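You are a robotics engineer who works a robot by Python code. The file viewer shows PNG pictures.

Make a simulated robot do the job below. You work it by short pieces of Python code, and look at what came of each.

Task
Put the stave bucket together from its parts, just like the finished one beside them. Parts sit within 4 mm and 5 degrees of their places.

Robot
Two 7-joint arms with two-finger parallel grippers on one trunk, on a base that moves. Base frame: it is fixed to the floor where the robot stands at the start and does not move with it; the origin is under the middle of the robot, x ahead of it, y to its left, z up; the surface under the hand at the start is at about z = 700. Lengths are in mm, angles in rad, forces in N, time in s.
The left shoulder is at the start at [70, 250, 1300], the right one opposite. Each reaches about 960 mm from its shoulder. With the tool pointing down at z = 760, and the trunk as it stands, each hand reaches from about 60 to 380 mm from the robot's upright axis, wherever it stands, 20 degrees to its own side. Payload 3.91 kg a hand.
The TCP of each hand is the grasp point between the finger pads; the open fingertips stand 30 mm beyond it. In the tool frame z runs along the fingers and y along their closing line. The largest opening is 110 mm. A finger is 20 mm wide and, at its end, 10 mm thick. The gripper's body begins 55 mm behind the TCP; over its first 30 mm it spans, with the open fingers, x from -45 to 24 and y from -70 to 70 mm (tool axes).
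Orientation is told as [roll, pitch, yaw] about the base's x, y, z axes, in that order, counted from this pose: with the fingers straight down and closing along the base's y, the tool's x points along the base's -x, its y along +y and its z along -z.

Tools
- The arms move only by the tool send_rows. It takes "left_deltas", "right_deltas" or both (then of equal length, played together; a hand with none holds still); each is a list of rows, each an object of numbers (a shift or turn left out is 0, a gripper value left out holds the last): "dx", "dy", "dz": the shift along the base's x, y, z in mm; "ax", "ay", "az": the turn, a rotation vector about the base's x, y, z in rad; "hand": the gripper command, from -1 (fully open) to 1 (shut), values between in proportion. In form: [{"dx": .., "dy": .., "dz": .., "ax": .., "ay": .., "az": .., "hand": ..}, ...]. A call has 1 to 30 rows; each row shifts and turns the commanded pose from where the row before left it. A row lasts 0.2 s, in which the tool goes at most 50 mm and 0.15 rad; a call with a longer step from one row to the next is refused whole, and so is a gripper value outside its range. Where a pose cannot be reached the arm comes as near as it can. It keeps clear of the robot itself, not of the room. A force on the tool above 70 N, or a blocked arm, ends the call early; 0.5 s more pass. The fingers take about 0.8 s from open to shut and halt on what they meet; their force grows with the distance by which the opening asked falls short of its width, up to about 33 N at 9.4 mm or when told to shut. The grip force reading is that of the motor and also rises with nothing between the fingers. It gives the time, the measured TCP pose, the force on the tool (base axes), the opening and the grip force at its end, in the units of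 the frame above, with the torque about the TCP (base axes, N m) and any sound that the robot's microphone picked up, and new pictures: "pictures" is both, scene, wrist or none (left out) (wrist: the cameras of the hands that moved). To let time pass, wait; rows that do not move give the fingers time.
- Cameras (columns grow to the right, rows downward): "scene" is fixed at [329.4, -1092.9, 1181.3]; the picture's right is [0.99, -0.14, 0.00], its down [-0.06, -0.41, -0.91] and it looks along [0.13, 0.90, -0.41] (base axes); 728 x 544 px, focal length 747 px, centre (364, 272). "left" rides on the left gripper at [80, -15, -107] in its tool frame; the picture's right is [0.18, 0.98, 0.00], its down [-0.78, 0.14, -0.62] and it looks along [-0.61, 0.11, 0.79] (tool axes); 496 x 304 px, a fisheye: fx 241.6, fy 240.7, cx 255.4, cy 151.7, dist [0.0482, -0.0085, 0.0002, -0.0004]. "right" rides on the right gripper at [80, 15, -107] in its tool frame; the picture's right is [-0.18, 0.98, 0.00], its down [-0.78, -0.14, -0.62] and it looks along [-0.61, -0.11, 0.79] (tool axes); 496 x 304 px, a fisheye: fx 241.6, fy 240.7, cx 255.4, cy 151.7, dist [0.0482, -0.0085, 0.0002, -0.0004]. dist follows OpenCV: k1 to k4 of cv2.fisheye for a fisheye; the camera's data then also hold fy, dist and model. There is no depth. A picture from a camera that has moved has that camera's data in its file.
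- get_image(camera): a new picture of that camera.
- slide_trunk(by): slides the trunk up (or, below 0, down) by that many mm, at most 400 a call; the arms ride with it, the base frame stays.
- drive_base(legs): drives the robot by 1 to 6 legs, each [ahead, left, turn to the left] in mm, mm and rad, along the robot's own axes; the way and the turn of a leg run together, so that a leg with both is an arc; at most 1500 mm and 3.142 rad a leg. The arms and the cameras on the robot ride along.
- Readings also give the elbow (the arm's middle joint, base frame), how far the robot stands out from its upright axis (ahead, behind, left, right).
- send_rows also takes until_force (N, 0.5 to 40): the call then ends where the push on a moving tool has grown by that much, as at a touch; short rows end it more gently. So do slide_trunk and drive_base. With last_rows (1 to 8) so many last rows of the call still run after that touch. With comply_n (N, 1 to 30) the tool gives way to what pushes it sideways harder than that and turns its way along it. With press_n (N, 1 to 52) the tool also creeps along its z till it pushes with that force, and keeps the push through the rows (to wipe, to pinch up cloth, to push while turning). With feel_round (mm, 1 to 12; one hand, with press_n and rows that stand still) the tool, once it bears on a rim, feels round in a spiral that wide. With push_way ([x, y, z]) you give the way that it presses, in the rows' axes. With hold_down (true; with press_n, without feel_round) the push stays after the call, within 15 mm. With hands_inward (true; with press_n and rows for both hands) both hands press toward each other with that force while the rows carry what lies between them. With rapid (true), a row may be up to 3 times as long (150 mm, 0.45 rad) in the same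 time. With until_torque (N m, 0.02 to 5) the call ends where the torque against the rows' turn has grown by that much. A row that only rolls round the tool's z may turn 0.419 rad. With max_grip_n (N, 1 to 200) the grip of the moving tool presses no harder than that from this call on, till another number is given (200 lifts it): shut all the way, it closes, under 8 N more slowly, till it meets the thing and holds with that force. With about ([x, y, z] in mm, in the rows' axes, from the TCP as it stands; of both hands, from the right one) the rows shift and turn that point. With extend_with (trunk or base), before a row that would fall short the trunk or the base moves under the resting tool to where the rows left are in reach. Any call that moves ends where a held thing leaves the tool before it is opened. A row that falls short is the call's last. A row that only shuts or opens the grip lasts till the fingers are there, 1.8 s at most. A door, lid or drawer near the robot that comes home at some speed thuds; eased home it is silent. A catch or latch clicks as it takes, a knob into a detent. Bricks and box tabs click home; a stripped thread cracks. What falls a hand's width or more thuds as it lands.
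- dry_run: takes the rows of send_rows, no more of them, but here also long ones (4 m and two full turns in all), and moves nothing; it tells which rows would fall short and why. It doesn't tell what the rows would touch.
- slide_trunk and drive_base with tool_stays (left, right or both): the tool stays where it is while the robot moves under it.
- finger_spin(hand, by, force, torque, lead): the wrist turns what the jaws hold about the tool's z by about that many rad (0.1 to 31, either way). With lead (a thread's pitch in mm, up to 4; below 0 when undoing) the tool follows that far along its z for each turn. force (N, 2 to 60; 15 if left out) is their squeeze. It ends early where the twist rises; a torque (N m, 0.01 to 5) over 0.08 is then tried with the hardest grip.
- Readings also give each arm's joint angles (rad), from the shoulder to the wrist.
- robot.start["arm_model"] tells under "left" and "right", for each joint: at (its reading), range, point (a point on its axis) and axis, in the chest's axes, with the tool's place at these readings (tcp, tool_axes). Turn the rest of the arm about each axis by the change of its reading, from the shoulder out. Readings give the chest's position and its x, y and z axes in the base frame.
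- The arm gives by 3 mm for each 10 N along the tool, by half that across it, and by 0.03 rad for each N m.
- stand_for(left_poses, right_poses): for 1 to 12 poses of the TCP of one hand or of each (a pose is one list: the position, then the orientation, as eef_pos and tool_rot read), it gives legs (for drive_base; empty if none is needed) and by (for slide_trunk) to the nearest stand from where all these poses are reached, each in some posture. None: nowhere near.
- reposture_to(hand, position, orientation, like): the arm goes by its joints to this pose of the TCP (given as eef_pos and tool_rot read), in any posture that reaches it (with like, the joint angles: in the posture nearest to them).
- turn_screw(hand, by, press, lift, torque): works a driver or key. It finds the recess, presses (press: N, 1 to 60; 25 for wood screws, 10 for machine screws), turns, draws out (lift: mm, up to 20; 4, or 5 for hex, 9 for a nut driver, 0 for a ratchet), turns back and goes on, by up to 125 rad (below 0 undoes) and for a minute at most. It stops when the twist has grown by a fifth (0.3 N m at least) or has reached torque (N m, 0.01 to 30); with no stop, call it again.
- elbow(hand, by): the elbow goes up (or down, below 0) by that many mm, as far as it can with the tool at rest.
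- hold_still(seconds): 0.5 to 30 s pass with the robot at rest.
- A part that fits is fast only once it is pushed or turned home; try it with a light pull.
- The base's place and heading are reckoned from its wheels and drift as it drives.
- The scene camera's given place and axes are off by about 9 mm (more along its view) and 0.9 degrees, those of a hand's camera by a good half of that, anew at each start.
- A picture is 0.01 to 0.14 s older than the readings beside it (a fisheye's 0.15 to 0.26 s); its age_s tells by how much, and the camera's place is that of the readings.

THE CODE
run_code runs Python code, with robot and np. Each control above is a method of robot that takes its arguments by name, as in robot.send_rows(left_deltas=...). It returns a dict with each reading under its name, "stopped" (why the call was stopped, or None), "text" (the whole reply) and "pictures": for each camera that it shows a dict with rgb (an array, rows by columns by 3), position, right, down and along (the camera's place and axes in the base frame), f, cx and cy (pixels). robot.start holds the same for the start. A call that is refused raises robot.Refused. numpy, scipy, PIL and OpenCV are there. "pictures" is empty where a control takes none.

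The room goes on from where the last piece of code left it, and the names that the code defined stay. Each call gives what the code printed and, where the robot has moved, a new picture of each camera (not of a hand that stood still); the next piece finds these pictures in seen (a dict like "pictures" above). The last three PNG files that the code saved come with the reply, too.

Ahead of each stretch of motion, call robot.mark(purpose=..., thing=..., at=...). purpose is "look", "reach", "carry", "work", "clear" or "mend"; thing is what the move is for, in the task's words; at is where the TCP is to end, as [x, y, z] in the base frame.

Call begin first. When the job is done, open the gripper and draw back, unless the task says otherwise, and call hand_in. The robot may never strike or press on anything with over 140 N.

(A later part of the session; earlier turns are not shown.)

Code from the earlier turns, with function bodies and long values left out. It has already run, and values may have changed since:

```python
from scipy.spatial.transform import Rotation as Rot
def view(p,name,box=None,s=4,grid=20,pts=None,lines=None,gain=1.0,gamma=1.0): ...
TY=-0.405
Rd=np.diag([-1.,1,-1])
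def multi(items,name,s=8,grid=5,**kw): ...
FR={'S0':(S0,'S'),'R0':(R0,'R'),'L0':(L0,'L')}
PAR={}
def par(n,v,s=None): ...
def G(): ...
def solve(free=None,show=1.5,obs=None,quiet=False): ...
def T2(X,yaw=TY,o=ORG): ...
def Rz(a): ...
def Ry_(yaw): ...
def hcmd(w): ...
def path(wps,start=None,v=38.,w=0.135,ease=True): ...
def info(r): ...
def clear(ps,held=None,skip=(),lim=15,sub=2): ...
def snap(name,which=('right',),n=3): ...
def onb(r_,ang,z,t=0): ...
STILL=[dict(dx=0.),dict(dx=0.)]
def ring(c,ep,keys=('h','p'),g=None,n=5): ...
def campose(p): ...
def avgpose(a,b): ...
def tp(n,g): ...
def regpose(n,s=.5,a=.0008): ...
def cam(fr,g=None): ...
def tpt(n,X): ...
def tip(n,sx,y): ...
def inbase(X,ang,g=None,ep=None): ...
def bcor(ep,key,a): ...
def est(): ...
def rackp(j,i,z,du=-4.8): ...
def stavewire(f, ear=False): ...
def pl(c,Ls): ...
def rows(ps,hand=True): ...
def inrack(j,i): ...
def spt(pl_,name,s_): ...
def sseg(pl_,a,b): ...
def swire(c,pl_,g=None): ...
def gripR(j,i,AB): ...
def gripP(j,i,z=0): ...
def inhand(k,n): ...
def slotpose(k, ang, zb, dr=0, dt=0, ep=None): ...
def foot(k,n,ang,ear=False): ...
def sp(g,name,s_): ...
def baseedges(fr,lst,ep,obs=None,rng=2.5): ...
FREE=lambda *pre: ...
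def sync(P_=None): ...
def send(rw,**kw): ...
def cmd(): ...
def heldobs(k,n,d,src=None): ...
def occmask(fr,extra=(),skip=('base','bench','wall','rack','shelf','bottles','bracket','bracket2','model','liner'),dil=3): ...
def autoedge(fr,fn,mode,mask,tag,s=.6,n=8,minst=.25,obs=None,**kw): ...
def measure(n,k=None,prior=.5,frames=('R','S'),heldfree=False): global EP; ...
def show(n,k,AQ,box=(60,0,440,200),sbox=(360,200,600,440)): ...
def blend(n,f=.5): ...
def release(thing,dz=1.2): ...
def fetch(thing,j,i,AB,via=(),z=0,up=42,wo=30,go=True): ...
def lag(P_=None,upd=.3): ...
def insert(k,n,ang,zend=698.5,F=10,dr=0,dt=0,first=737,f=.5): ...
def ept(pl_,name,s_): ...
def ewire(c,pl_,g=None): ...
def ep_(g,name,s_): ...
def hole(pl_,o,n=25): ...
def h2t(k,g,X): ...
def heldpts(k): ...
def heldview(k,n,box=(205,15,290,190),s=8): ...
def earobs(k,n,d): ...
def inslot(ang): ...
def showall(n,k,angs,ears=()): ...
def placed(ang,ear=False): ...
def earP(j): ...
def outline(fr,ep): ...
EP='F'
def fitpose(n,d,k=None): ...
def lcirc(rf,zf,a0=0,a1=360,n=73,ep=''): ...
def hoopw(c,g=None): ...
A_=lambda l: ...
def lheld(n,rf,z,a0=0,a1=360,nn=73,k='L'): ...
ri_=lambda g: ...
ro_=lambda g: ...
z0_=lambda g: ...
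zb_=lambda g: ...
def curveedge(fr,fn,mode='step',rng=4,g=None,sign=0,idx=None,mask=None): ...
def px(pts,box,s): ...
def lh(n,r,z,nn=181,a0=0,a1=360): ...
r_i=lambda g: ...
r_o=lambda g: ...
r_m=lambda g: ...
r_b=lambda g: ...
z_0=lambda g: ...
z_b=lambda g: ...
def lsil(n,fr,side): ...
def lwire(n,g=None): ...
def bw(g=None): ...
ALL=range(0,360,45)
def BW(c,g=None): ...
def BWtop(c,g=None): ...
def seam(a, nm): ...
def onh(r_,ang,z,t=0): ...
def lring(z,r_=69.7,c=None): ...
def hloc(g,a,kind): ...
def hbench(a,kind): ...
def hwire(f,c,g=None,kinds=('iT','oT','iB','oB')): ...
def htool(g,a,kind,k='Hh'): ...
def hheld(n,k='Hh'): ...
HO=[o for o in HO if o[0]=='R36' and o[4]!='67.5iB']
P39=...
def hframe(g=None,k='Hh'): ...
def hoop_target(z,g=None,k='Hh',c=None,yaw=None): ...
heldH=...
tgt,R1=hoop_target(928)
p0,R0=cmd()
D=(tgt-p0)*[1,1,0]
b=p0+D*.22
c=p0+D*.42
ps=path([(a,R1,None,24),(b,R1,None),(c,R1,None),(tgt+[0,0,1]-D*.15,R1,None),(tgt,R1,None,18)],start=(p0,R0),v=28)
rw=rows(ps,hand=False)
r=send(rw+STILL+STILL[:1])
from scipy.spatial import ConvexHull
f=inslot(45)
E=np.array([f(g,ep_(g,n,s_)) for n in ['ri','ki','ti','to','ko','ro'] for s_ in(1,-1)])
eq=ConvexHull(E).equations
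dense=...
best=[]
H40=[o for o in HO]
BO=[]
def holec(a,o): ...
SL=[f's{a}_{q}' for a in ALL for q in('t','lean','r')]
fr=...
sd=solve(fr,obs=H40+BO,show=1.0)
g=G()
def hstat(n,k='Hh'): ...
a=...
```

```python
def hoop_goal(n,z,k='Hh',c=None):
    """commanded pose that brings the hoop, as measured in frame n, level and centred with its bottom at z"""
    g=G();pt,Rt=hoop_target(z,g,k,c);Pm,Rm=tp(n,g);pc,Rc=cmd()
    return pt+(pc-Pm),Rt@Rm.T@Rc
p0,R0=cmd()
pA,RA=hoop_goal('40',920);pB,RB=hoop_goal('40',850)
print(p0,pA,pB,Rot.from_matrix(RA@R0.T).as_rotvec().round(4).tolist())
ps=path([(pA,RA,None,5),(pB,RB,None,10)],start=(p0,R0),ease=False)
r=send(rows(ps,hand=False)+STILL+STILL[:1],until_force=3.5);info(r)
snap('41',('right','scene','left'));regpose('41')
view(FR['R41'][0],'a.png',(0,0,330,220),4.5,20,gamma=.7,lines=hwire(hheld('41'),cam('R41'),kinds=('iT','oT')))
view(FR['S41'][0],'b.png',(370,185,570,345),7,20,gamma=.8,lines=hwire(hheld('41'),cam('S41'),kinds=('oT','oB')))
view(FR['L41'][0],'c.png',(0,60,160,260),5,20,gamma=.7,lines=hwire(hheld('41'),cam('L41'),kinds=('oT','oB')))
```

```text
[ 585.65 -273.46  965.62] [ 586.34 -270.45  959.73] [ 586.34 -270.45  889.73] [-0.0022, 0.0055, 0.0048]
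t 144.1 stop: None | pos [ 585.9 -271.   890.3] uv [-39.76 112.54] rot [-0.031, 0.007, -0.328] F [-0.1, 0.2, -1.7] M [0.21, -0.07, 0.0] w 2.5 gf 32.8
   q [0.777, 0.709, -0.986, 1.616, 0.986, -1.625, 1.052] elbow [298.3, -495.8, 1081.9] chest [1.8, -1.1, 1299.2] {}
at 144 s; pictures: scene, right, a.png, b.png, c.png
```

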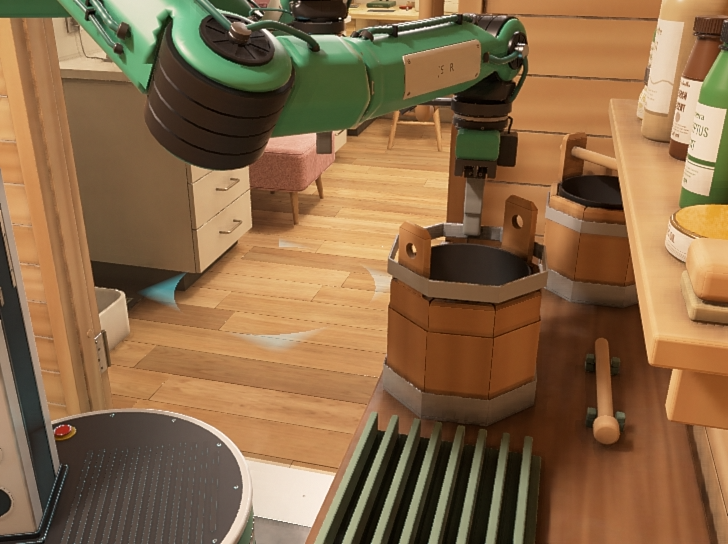

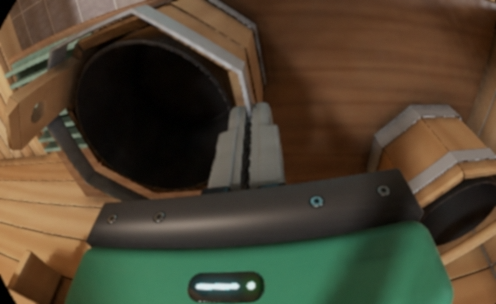

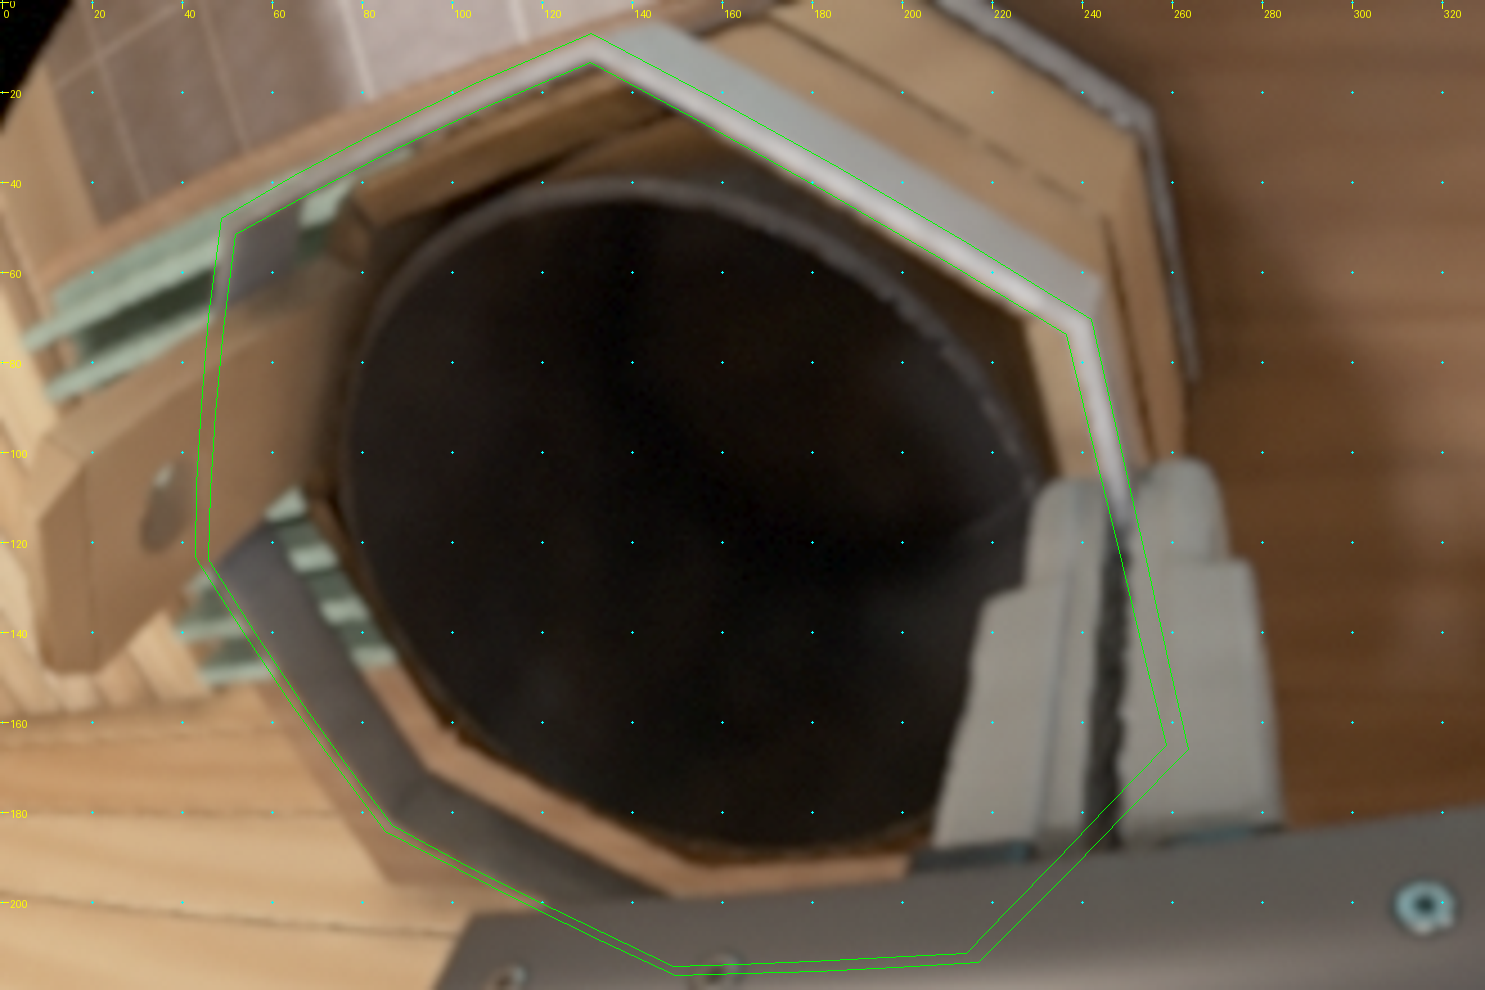

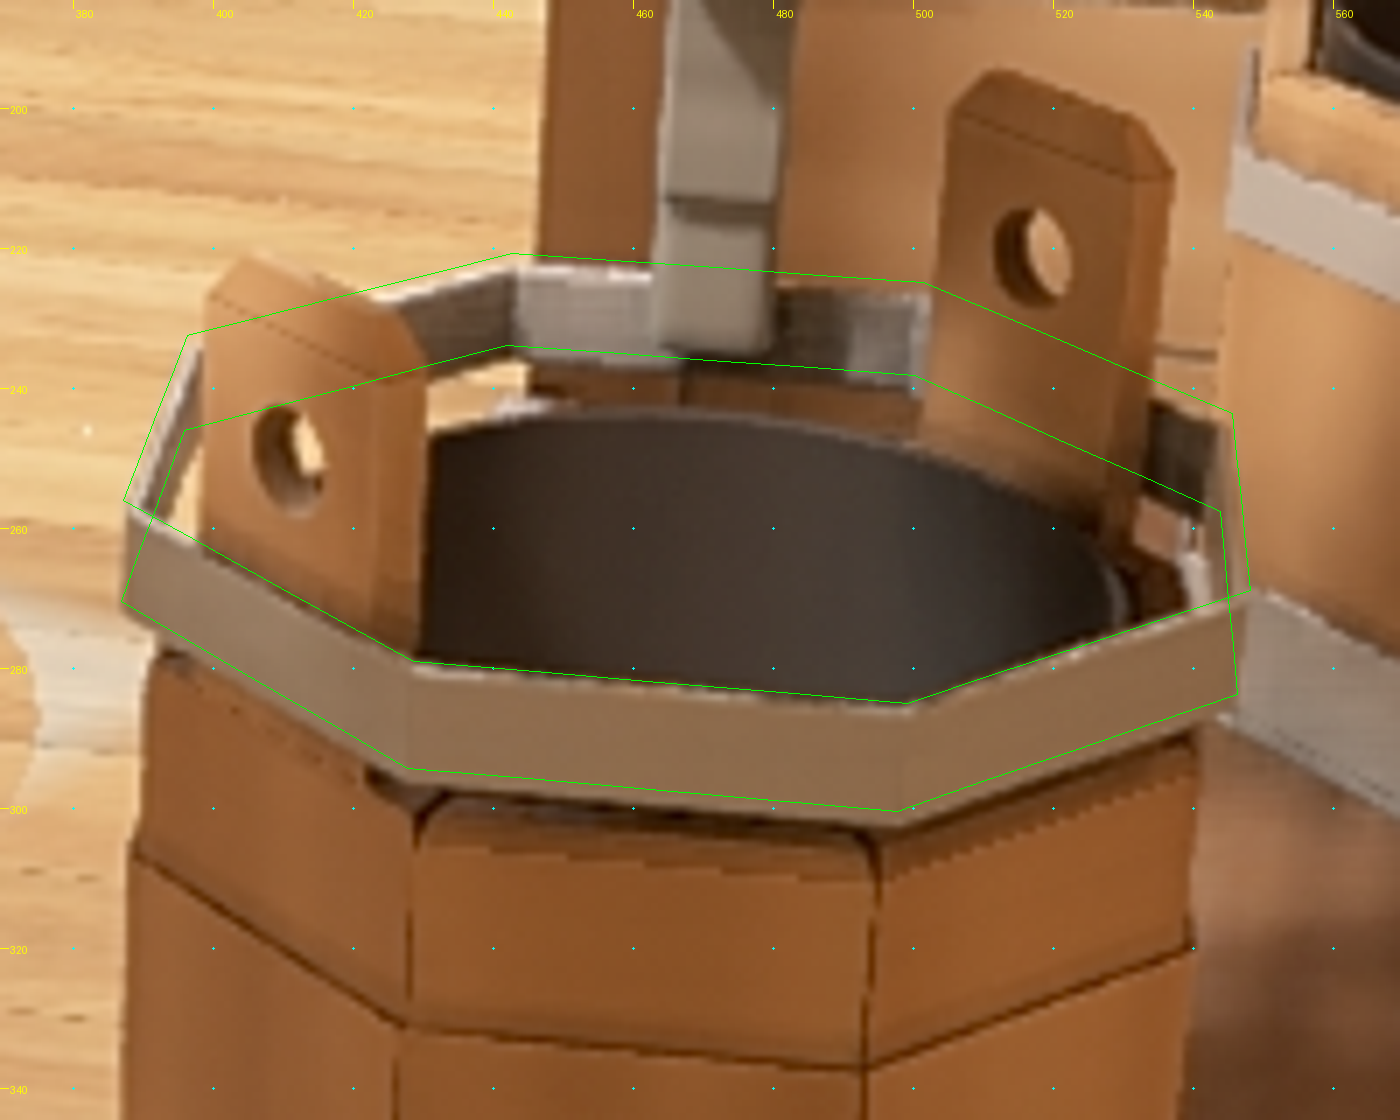

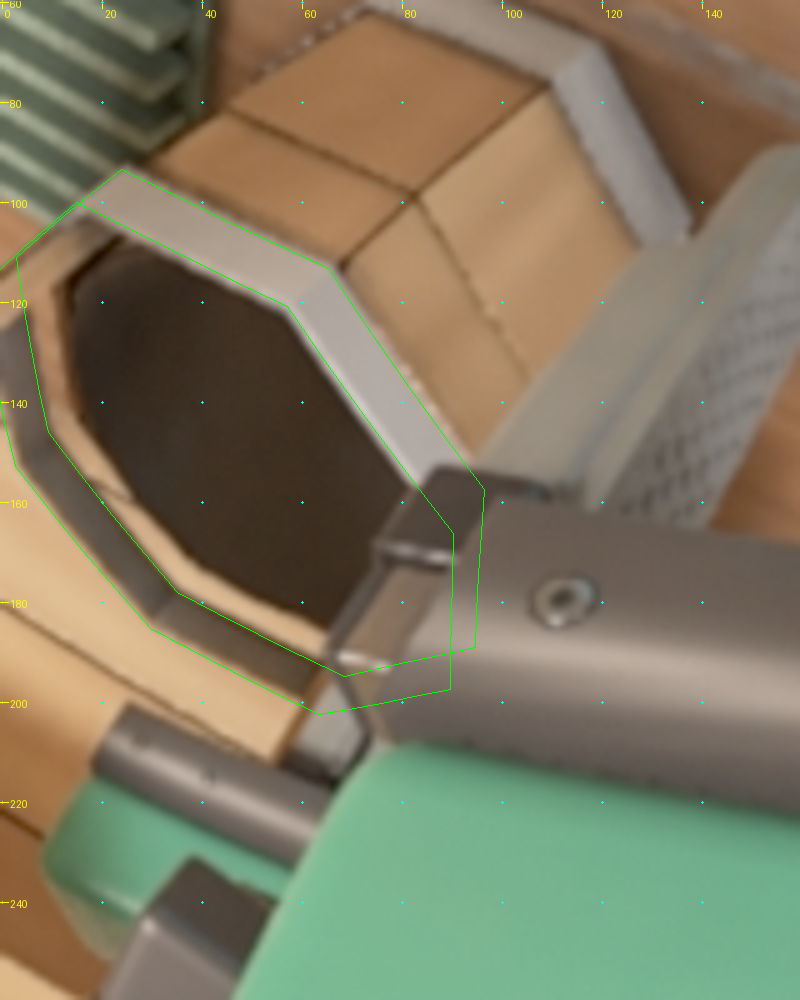

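```python
H41=[]
for a,k,uv in [(247.5,'oB',(427.4,295.9)),(292.5,'oB',(497.6,302.5)),(337.5,'oB',(546.2,285.5)),(202.5,'oB',(386.8,272.1)),(112.5,'mT',(443.1,222.8)),(112.5,'iB',(442.8,236.4))]:
    H41.append(('S41',hheld('41')(a,k),np.array(uv),.5,f'{a}{k}'))
for a,k,uv in [(202.5,'oB',(24.5,92.1)),(157.5,'oB',(66.9,111.9)),(157.5,'oT',(57.5,119.9))]:
    H41.append(('L41',hheld('41')(a,k),np.array(uv),.8,f'{a}{k}'))
for (a,nm),uv in {(180,'it'):(82.0,48.8),(270,'it'):(101.3,161.5),(225,'it'):(72.8,108.5)}.items(): H41.append(('R41',seam(a,nm),np.array(uv),1.5,f'seam{a}'))
H41.append(('R41',holec(225,0),np.array((35.3,112)),1.,'hole'))
for i in range(3): PAR[f'T41_{i}'][2]=1.2
sd=solve(FREE('T41_'),obs=H41,show=1.0);g=G();print({k:(round(g[k],3),round(sd[k],3)) for k in sd})
hstat('41');print(tp('41',g)[0],cmd()[0],hoop_goal('41',837)[0])
view(FR['R41'][0],'a.png',(0,0,280,210),5.4,20,gamma=.6,lines=BWtop(cam('R41')))
```

```text
off R41 seam180 [-0.17  3.13]
  off R41 seam270 [1.26 0.46]
  off R41 seam225 [-1.84  1.73]
  off R41 hole [ 2.03 -1.05]
{'T41_0': (0.032, np.float64(0.245)), 'T41_1': (-0.045, np.float64(0.457)), 'T41_2': (-2.108, np.float64(0.285)), 'T41_3': (0.0, np.float64(0.001)), 'T41_4': (-0.0, np.float64(0.001)), 'T41_5': (-0.0, np.float64(0.001))}
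hoop bottom centre [-33.02  26.95 850.21] rot [-0.0001, 0.0039, 0.0055] | bucket [-32.62  25.9    0.  ] tops [-32.66  25.97 839.73] 4.328308266472863
[ 586.18 -271.4   888.15] [ 586.34 -270.45  889.73] [ 586.6  -271.68  876.52]
at 144 s; pictures: a.png
```

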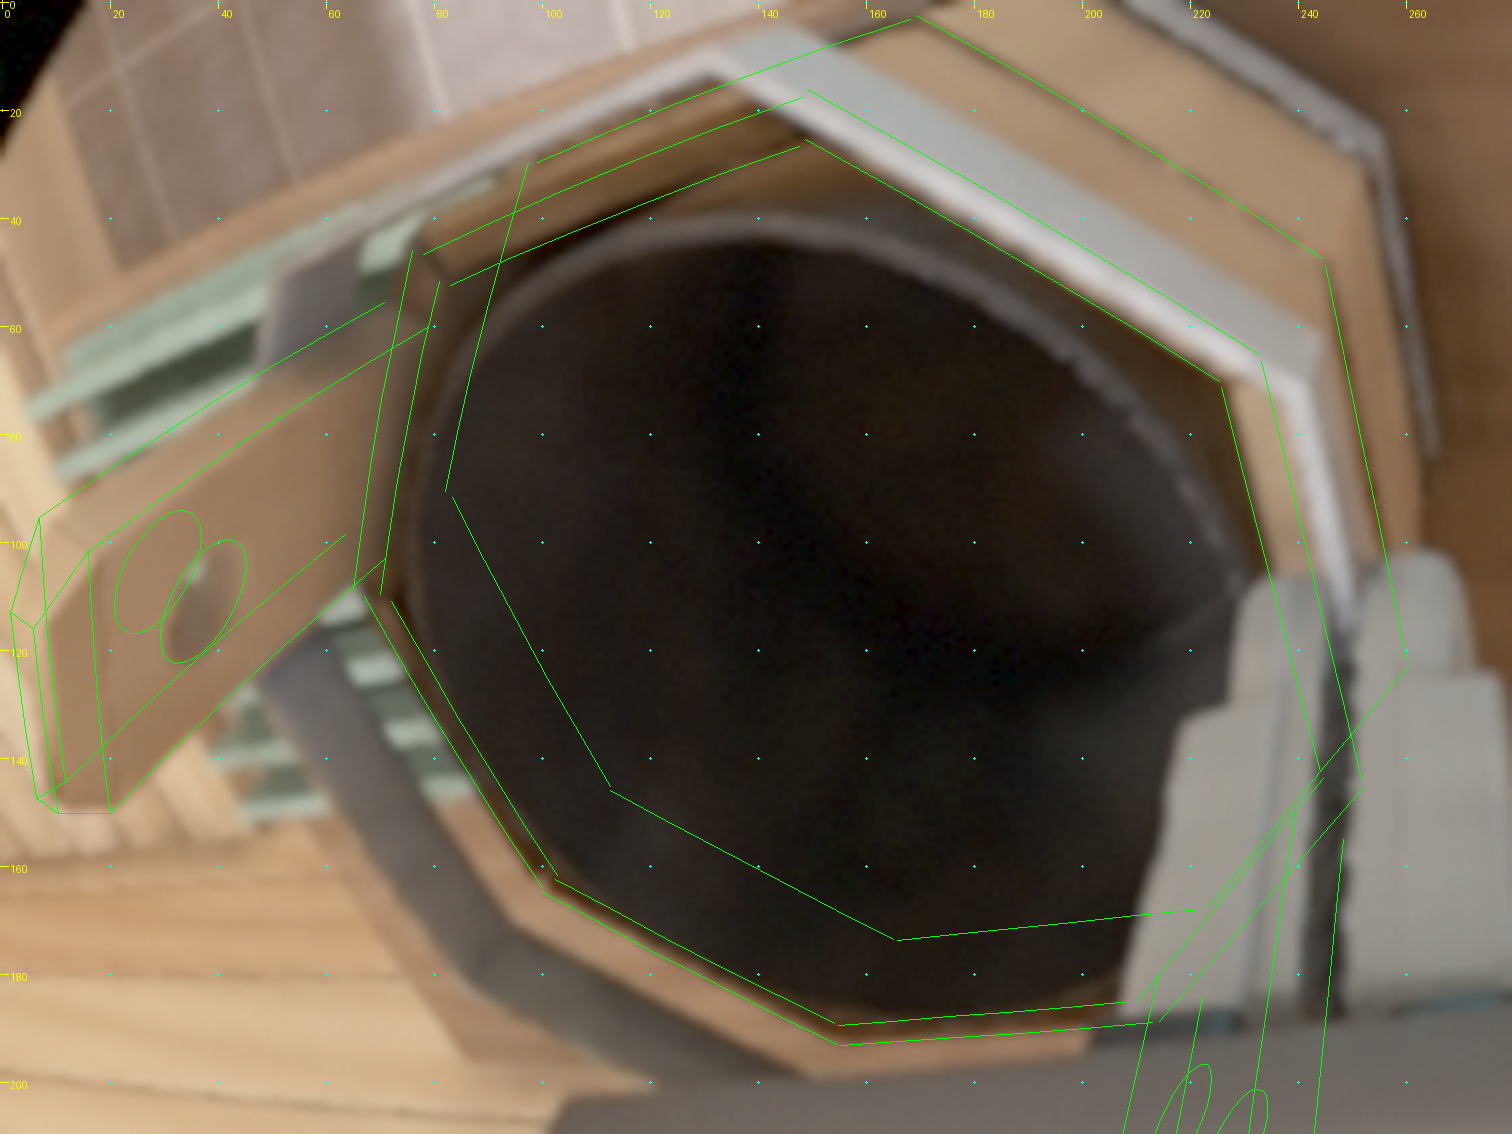

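```python
p0,R0=cmd()
pB,RB=hoop_goal('41',835.6)
pB[:2]=p0[:2]+.75*(pB-p0)[:2]
RB=Rot.from_rotvec(.7*Rot.from_matrix(RB@R0.T).as_rotvec()).as_matrix()@R0
pA=np.r_[pB[:2],p0[2]-3]
print(pB)
ps=path([(pA,RB,None,3),(pB,RB,None,3)],start=(p0,R0),ease=False)
r=send(rows(ps,hand=False)+STILL+STILL[:1],until_force=5);info(r)
snap('42',('right','scene','left'));regpose('42')
view(FR['R42'][0],'a.png',(0,0,330,220),4.5,20,gamma=.7,lines=hwire(hheld('42'),cam('R42'),kinds=('iT','oT')))
view(FR['S42'][0],'b.png',(370,185,570,345),7,20,gamma=.8,lines=hwire(hheld('42'),cam('S42'),kinds=('oT','oB')))
view(FR['L42'][0],'c.png',(0,60,160,260),5,20,gamma=.7)
```

```text
[ 586.54 -271.37  875.12]
t 145.9 stop: None | pos [ 586.2 -272.6  874.4] uv [-38.85 111.19] rot [-0.033, 0.007, -0.328] F [0.1, 0.2, -2.7] M [0.2, -0.03, 0.01] w 2.5 gf 33.3
   q [0.761, 0.7, -0.993, 1.592, 0.97, -1.597, 1.04] elbow [296.5, -493.9, 1077.9] chest [1.8, -1.1, 1299.2] {}
at 146 s; pictures: scene, right, a.png, b.png, c.png
```

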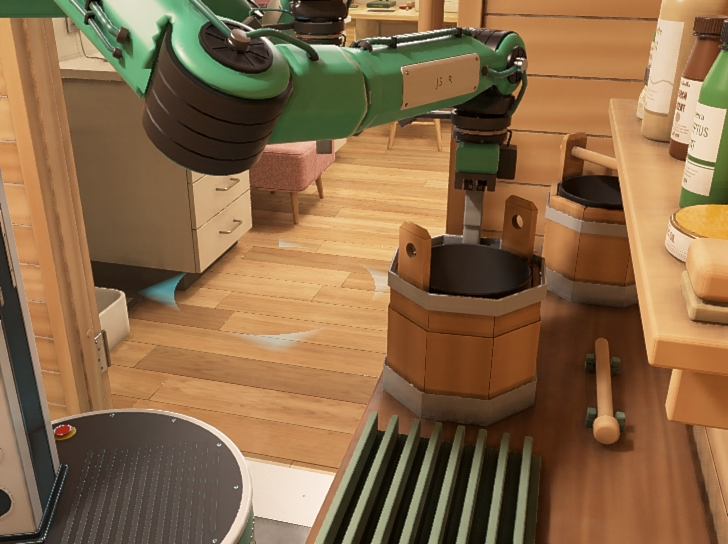

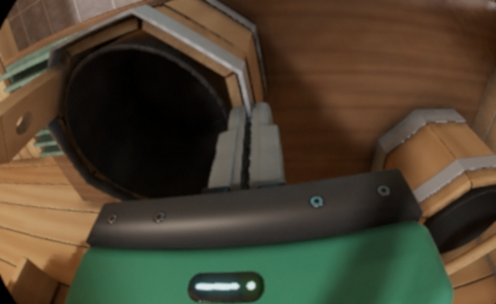

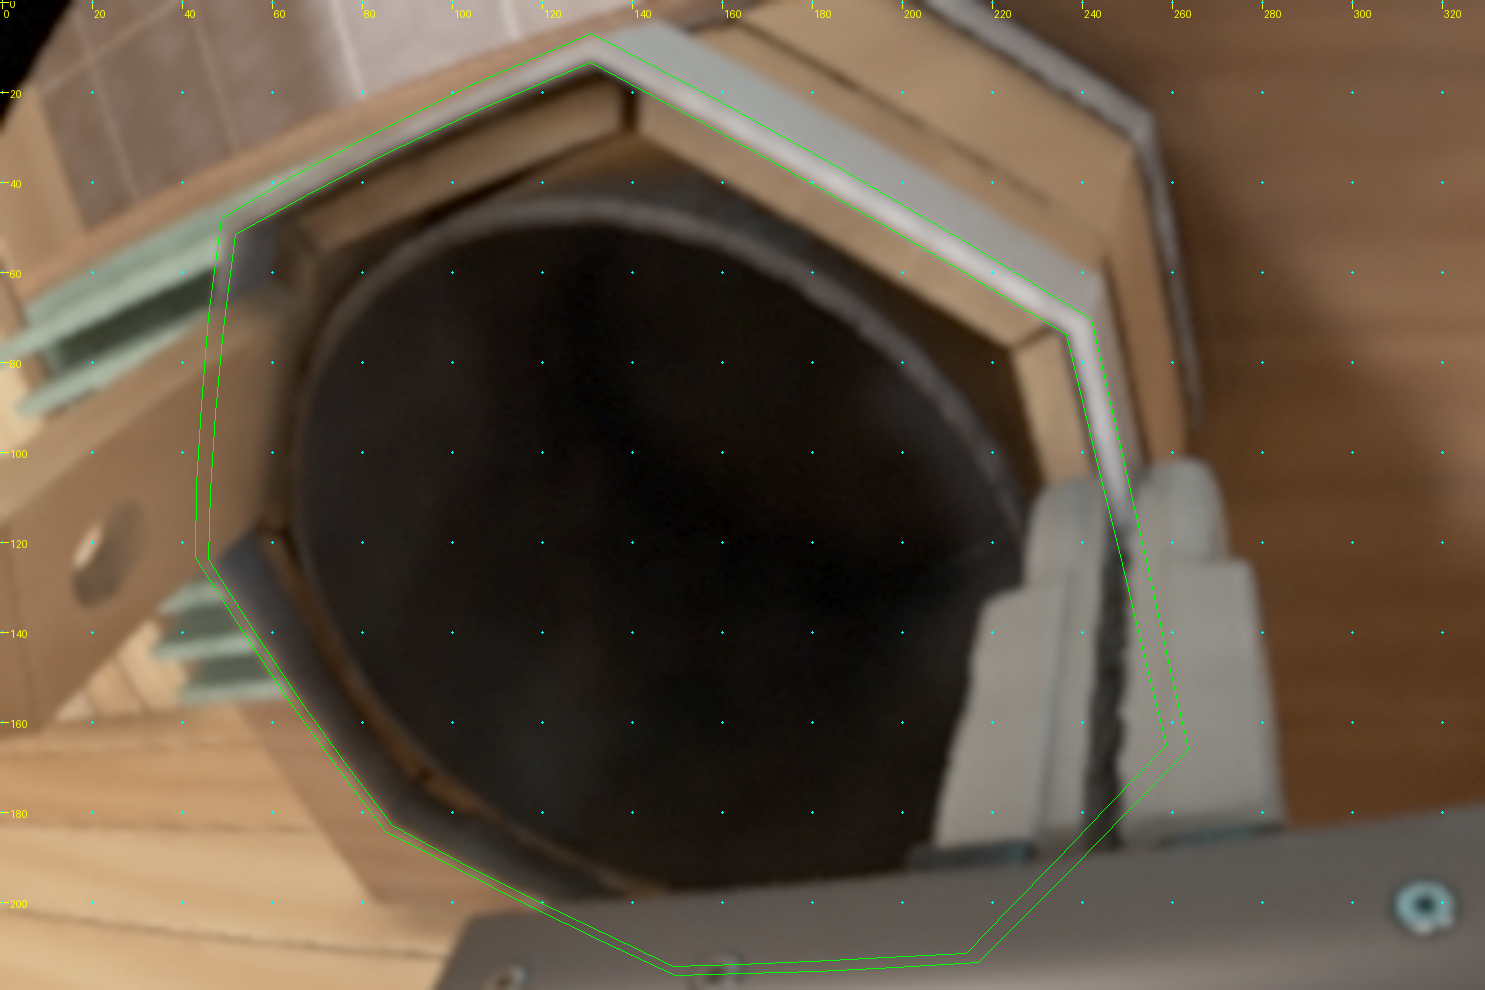

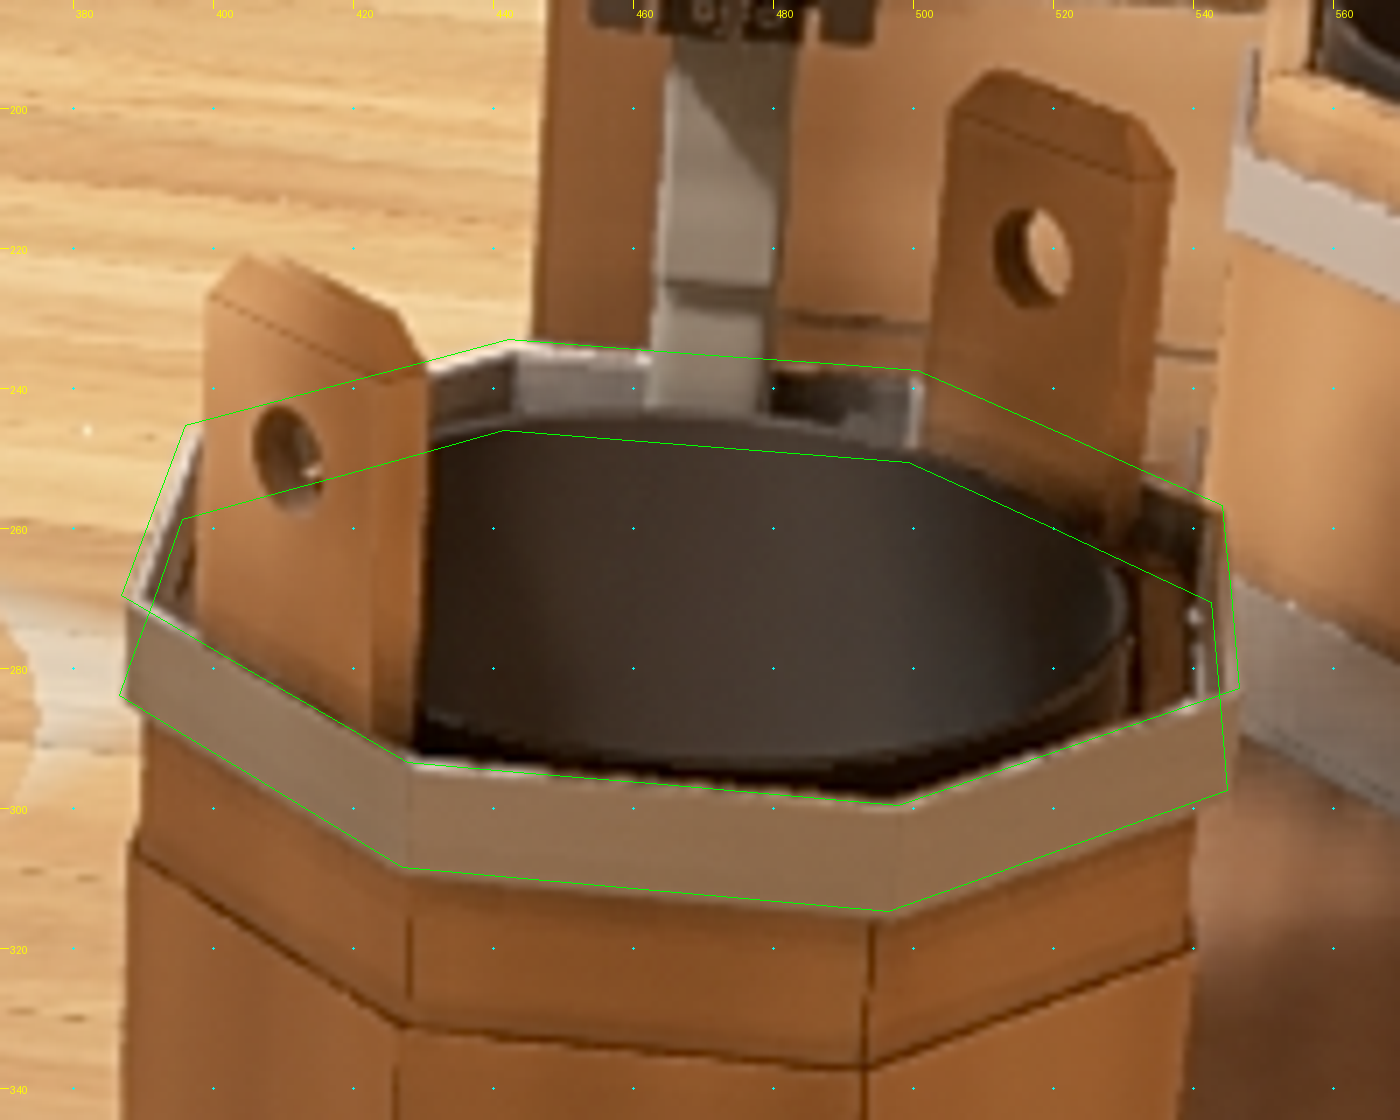

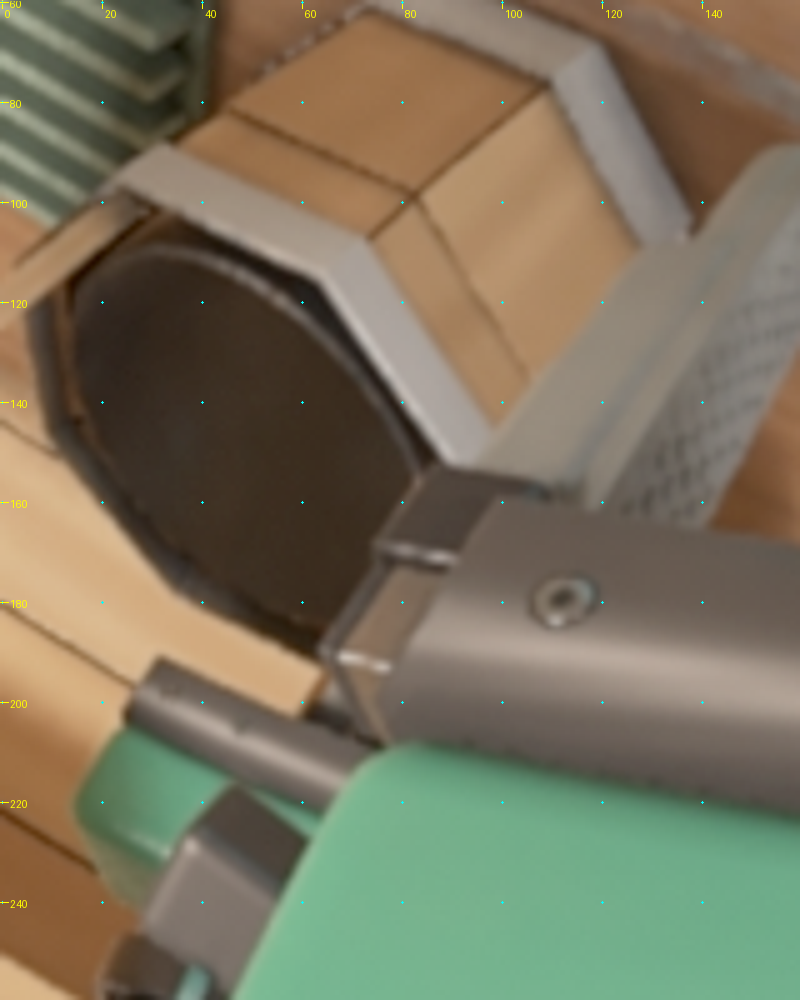

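```python
p0,R0=cmd()
robot.mark(purpose='clear',thing='upper hoop',at=[float(x) for x in p0])
r=send([dict(hand=hcmd(9)),dict(dx=0.),dict(dx=0.)]);info(r);print(r['text'][-400:])
snap('43',('right','scene','left'));regpose('43')
def hseat(z):
    return lambda a,kind:(lambda g:Rz(g['byaw'+EP])@hloc(g,a,kind)+[g['bx'+EP],g['by'+EP],z])
view(FR['R43'][0],'a.png',(0,0,330,220),4.5,20,gamma=.7)
view(FR['S43'][0],'b.png',(370,185,640,365),5.5,20,gamma=.8,lines=hwire(hseat(808),cam('S43'),kinds=('oB',)))
view(FR['L43'][0],'c.png',(0,40,160,220),6,20,gamma=.7,lines=hwire(hseat(808),cam('L43'),kinds=('oB',)))
```

```text
t 146.9 stop: None | pos [ 586.2 -272.7  874.5] uv [-38.81 111.09] rot [-0.035, 0.001, -0.333] F [-0.1, 0.0, -0.5] M [-0.02, -0.01, 0.04] w 9.2 gf 0.0
   q [0.761, 0.7, -0.993, 1.593, 0.963, -1.597, 1.049] elbow [296.5, -493.9, 1077.9] chest [1.6, -1.0, 1299.2] {}
 angles: [0.761, 0.7, -0.993, 1.593, 0.963, -1.597, 1.049]
right_elbow: [296.5, -493.9, 1077.9]
right joints allow a turn about the tool's z of: [2.793, -4.189]
trunk travel left (down, up): [-733.0, 207.0]
robot x, y, heading: [-5.0, 1.7, -0.0]
stands out: [643.0, 290.0, 333.0, 582.0]
chest position: [1.6, -1.0, 1299.2]
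chest axes: [[1.0, 0.0, -0.0018], [0.0, 1.0, 0.0006], [0.0018, -0.0006, 1.0]]
at 147 s; pictures: scene, right, a.png, b.png, c.png
```

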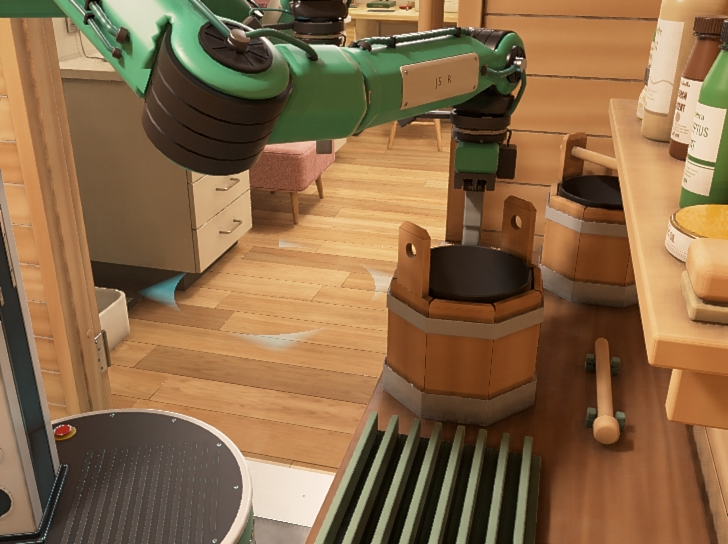

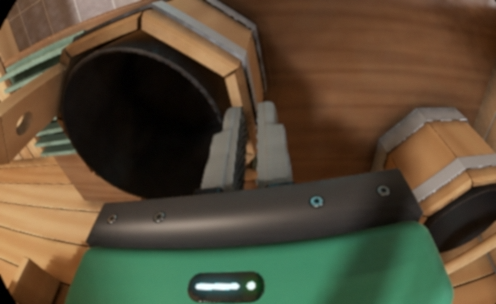

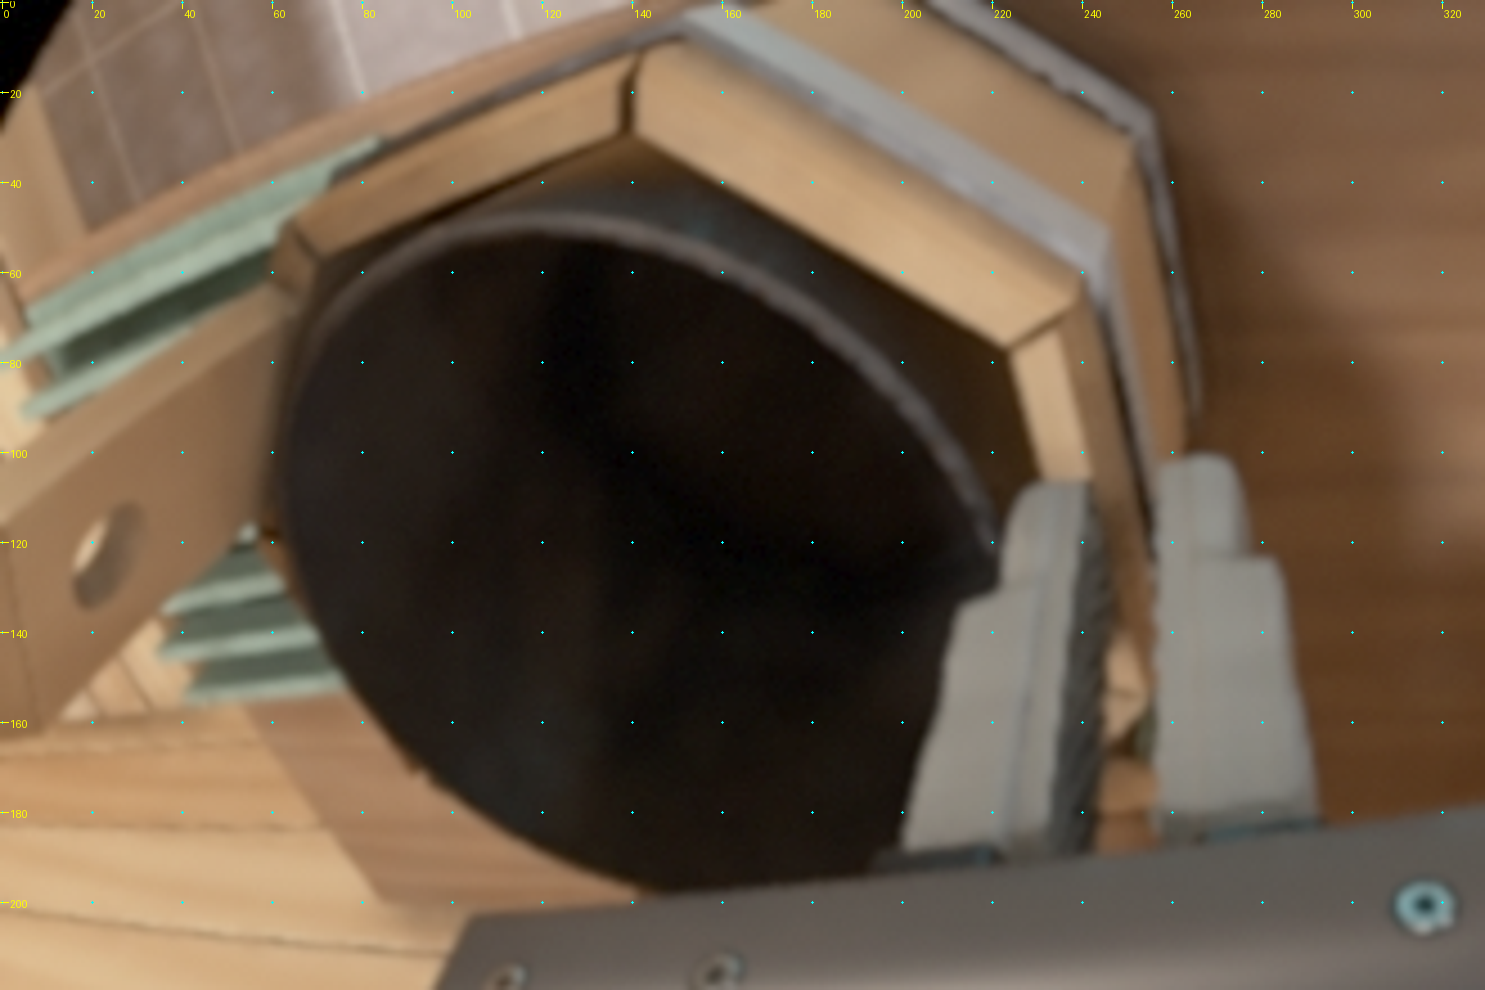

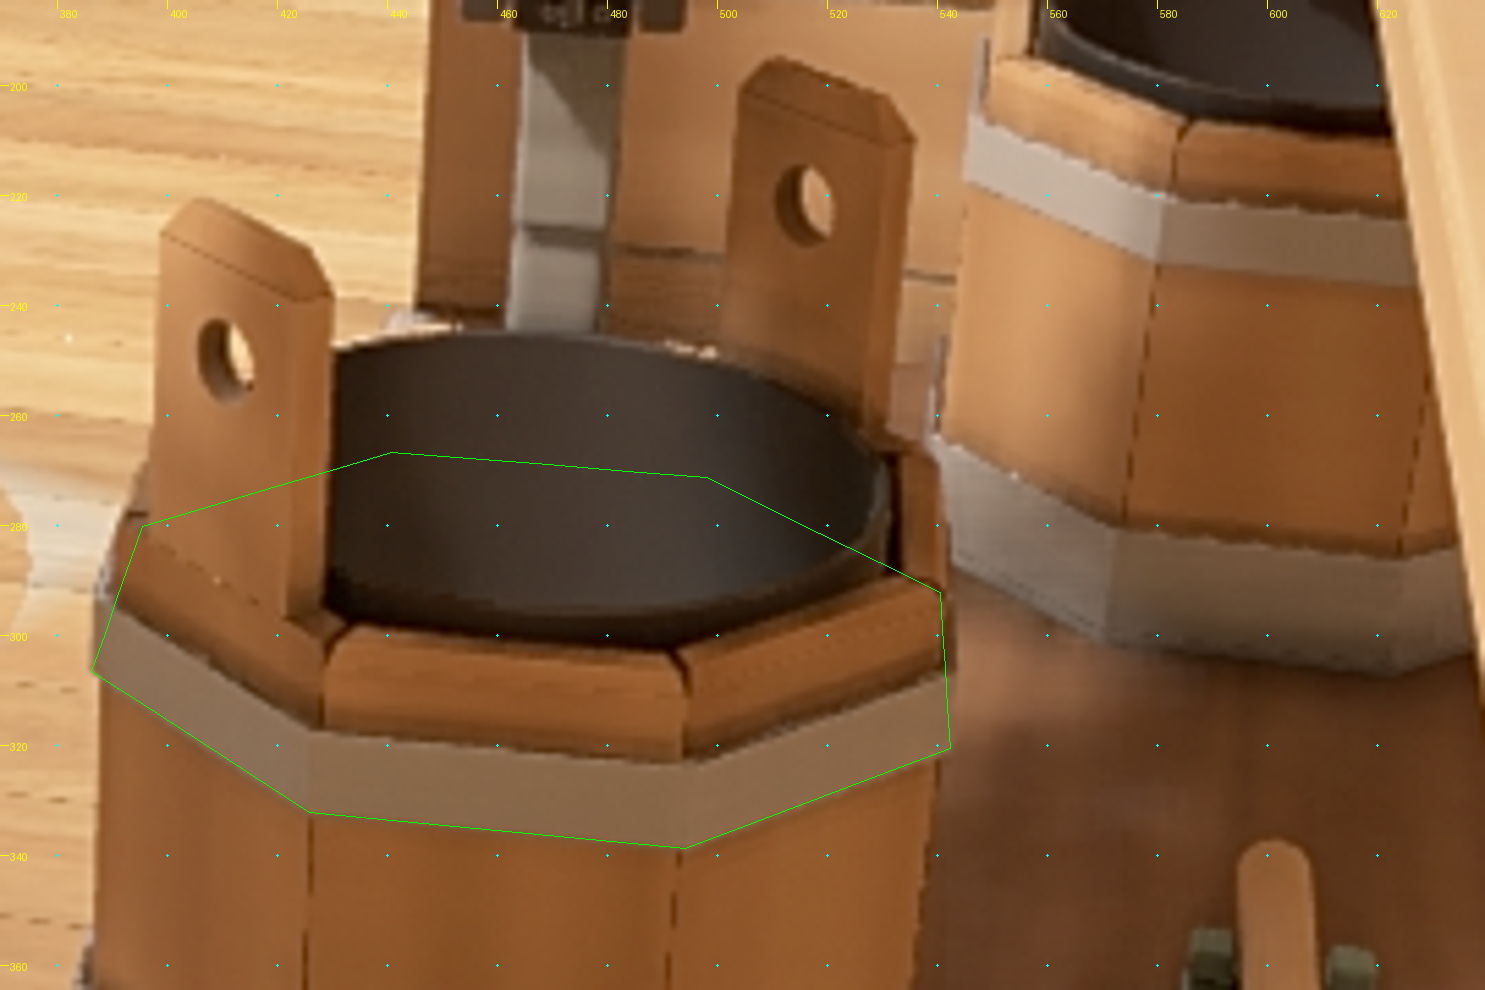

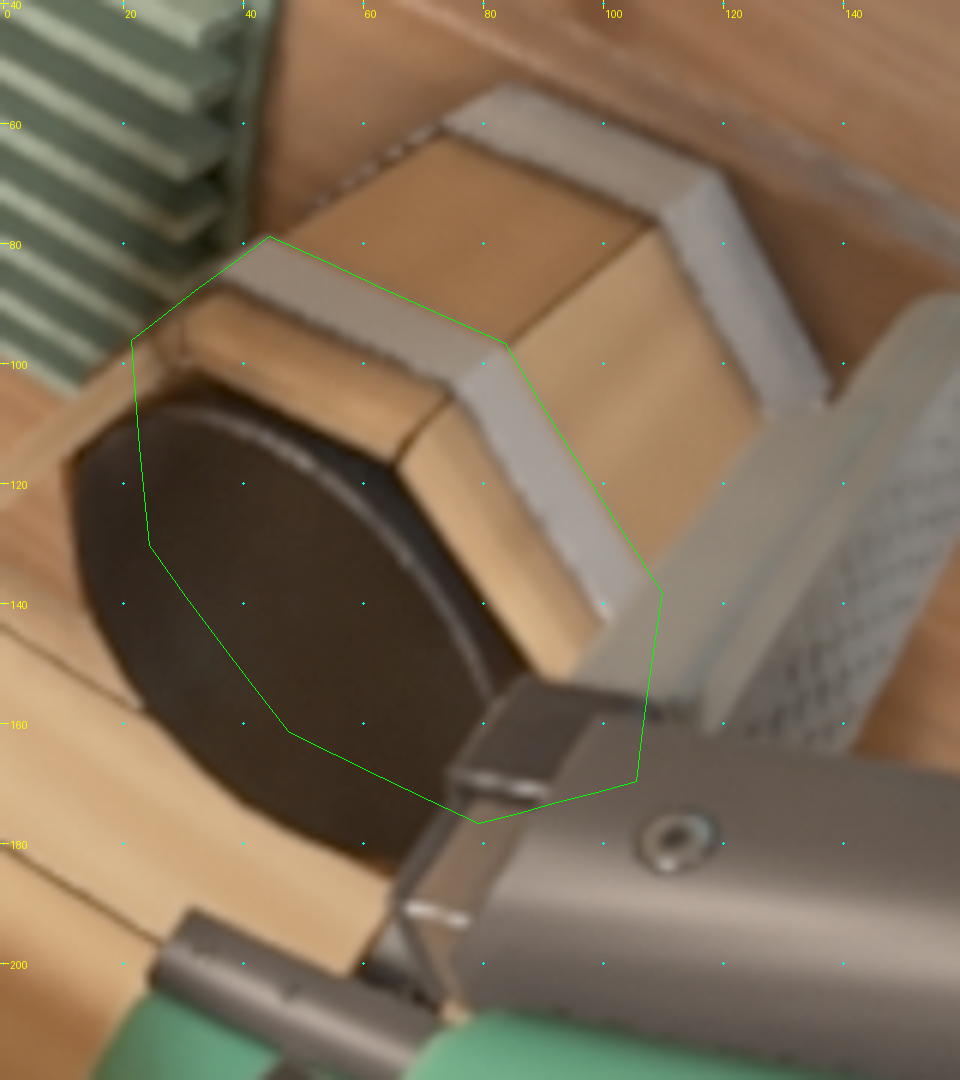

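```python
for k,v,s_ in (('ldx',0,5),('ldy',0,5),('ltz',849.5,2),('lrx',0,.03),('lry',0,.03)): par(k,v,s_)
def lin(rf,dz=0,nn=181):
    a=np.radians(np.linspace(0,360,nn))
    def f(g):
        X=np.stack([rf(g)*np.cos(a),rf(g)*np.sin(a),a*0+dz],1);X=Rot.from_rotvec([g['lrx'],g['lry'],0]).apply(X)+[g['ldx'],g['ldy'],g['ltz']]
        return X@Rz(TY).T+[g['bx'+EP],g['by'+EP],0]
    return f
view(FR['R43'][0],'a.png',(40,20,250,210),7,10,gamma=.5)
view(FR['S43'][0],'b.png',(395,230,545,315),10,10,gamma=.6)
view(FR['L43'][0],'c.png',(0,90,100,200),10,10,gamma=.6)
```

```text
at 147 s; pictures: a.png, b.png, c.png
```

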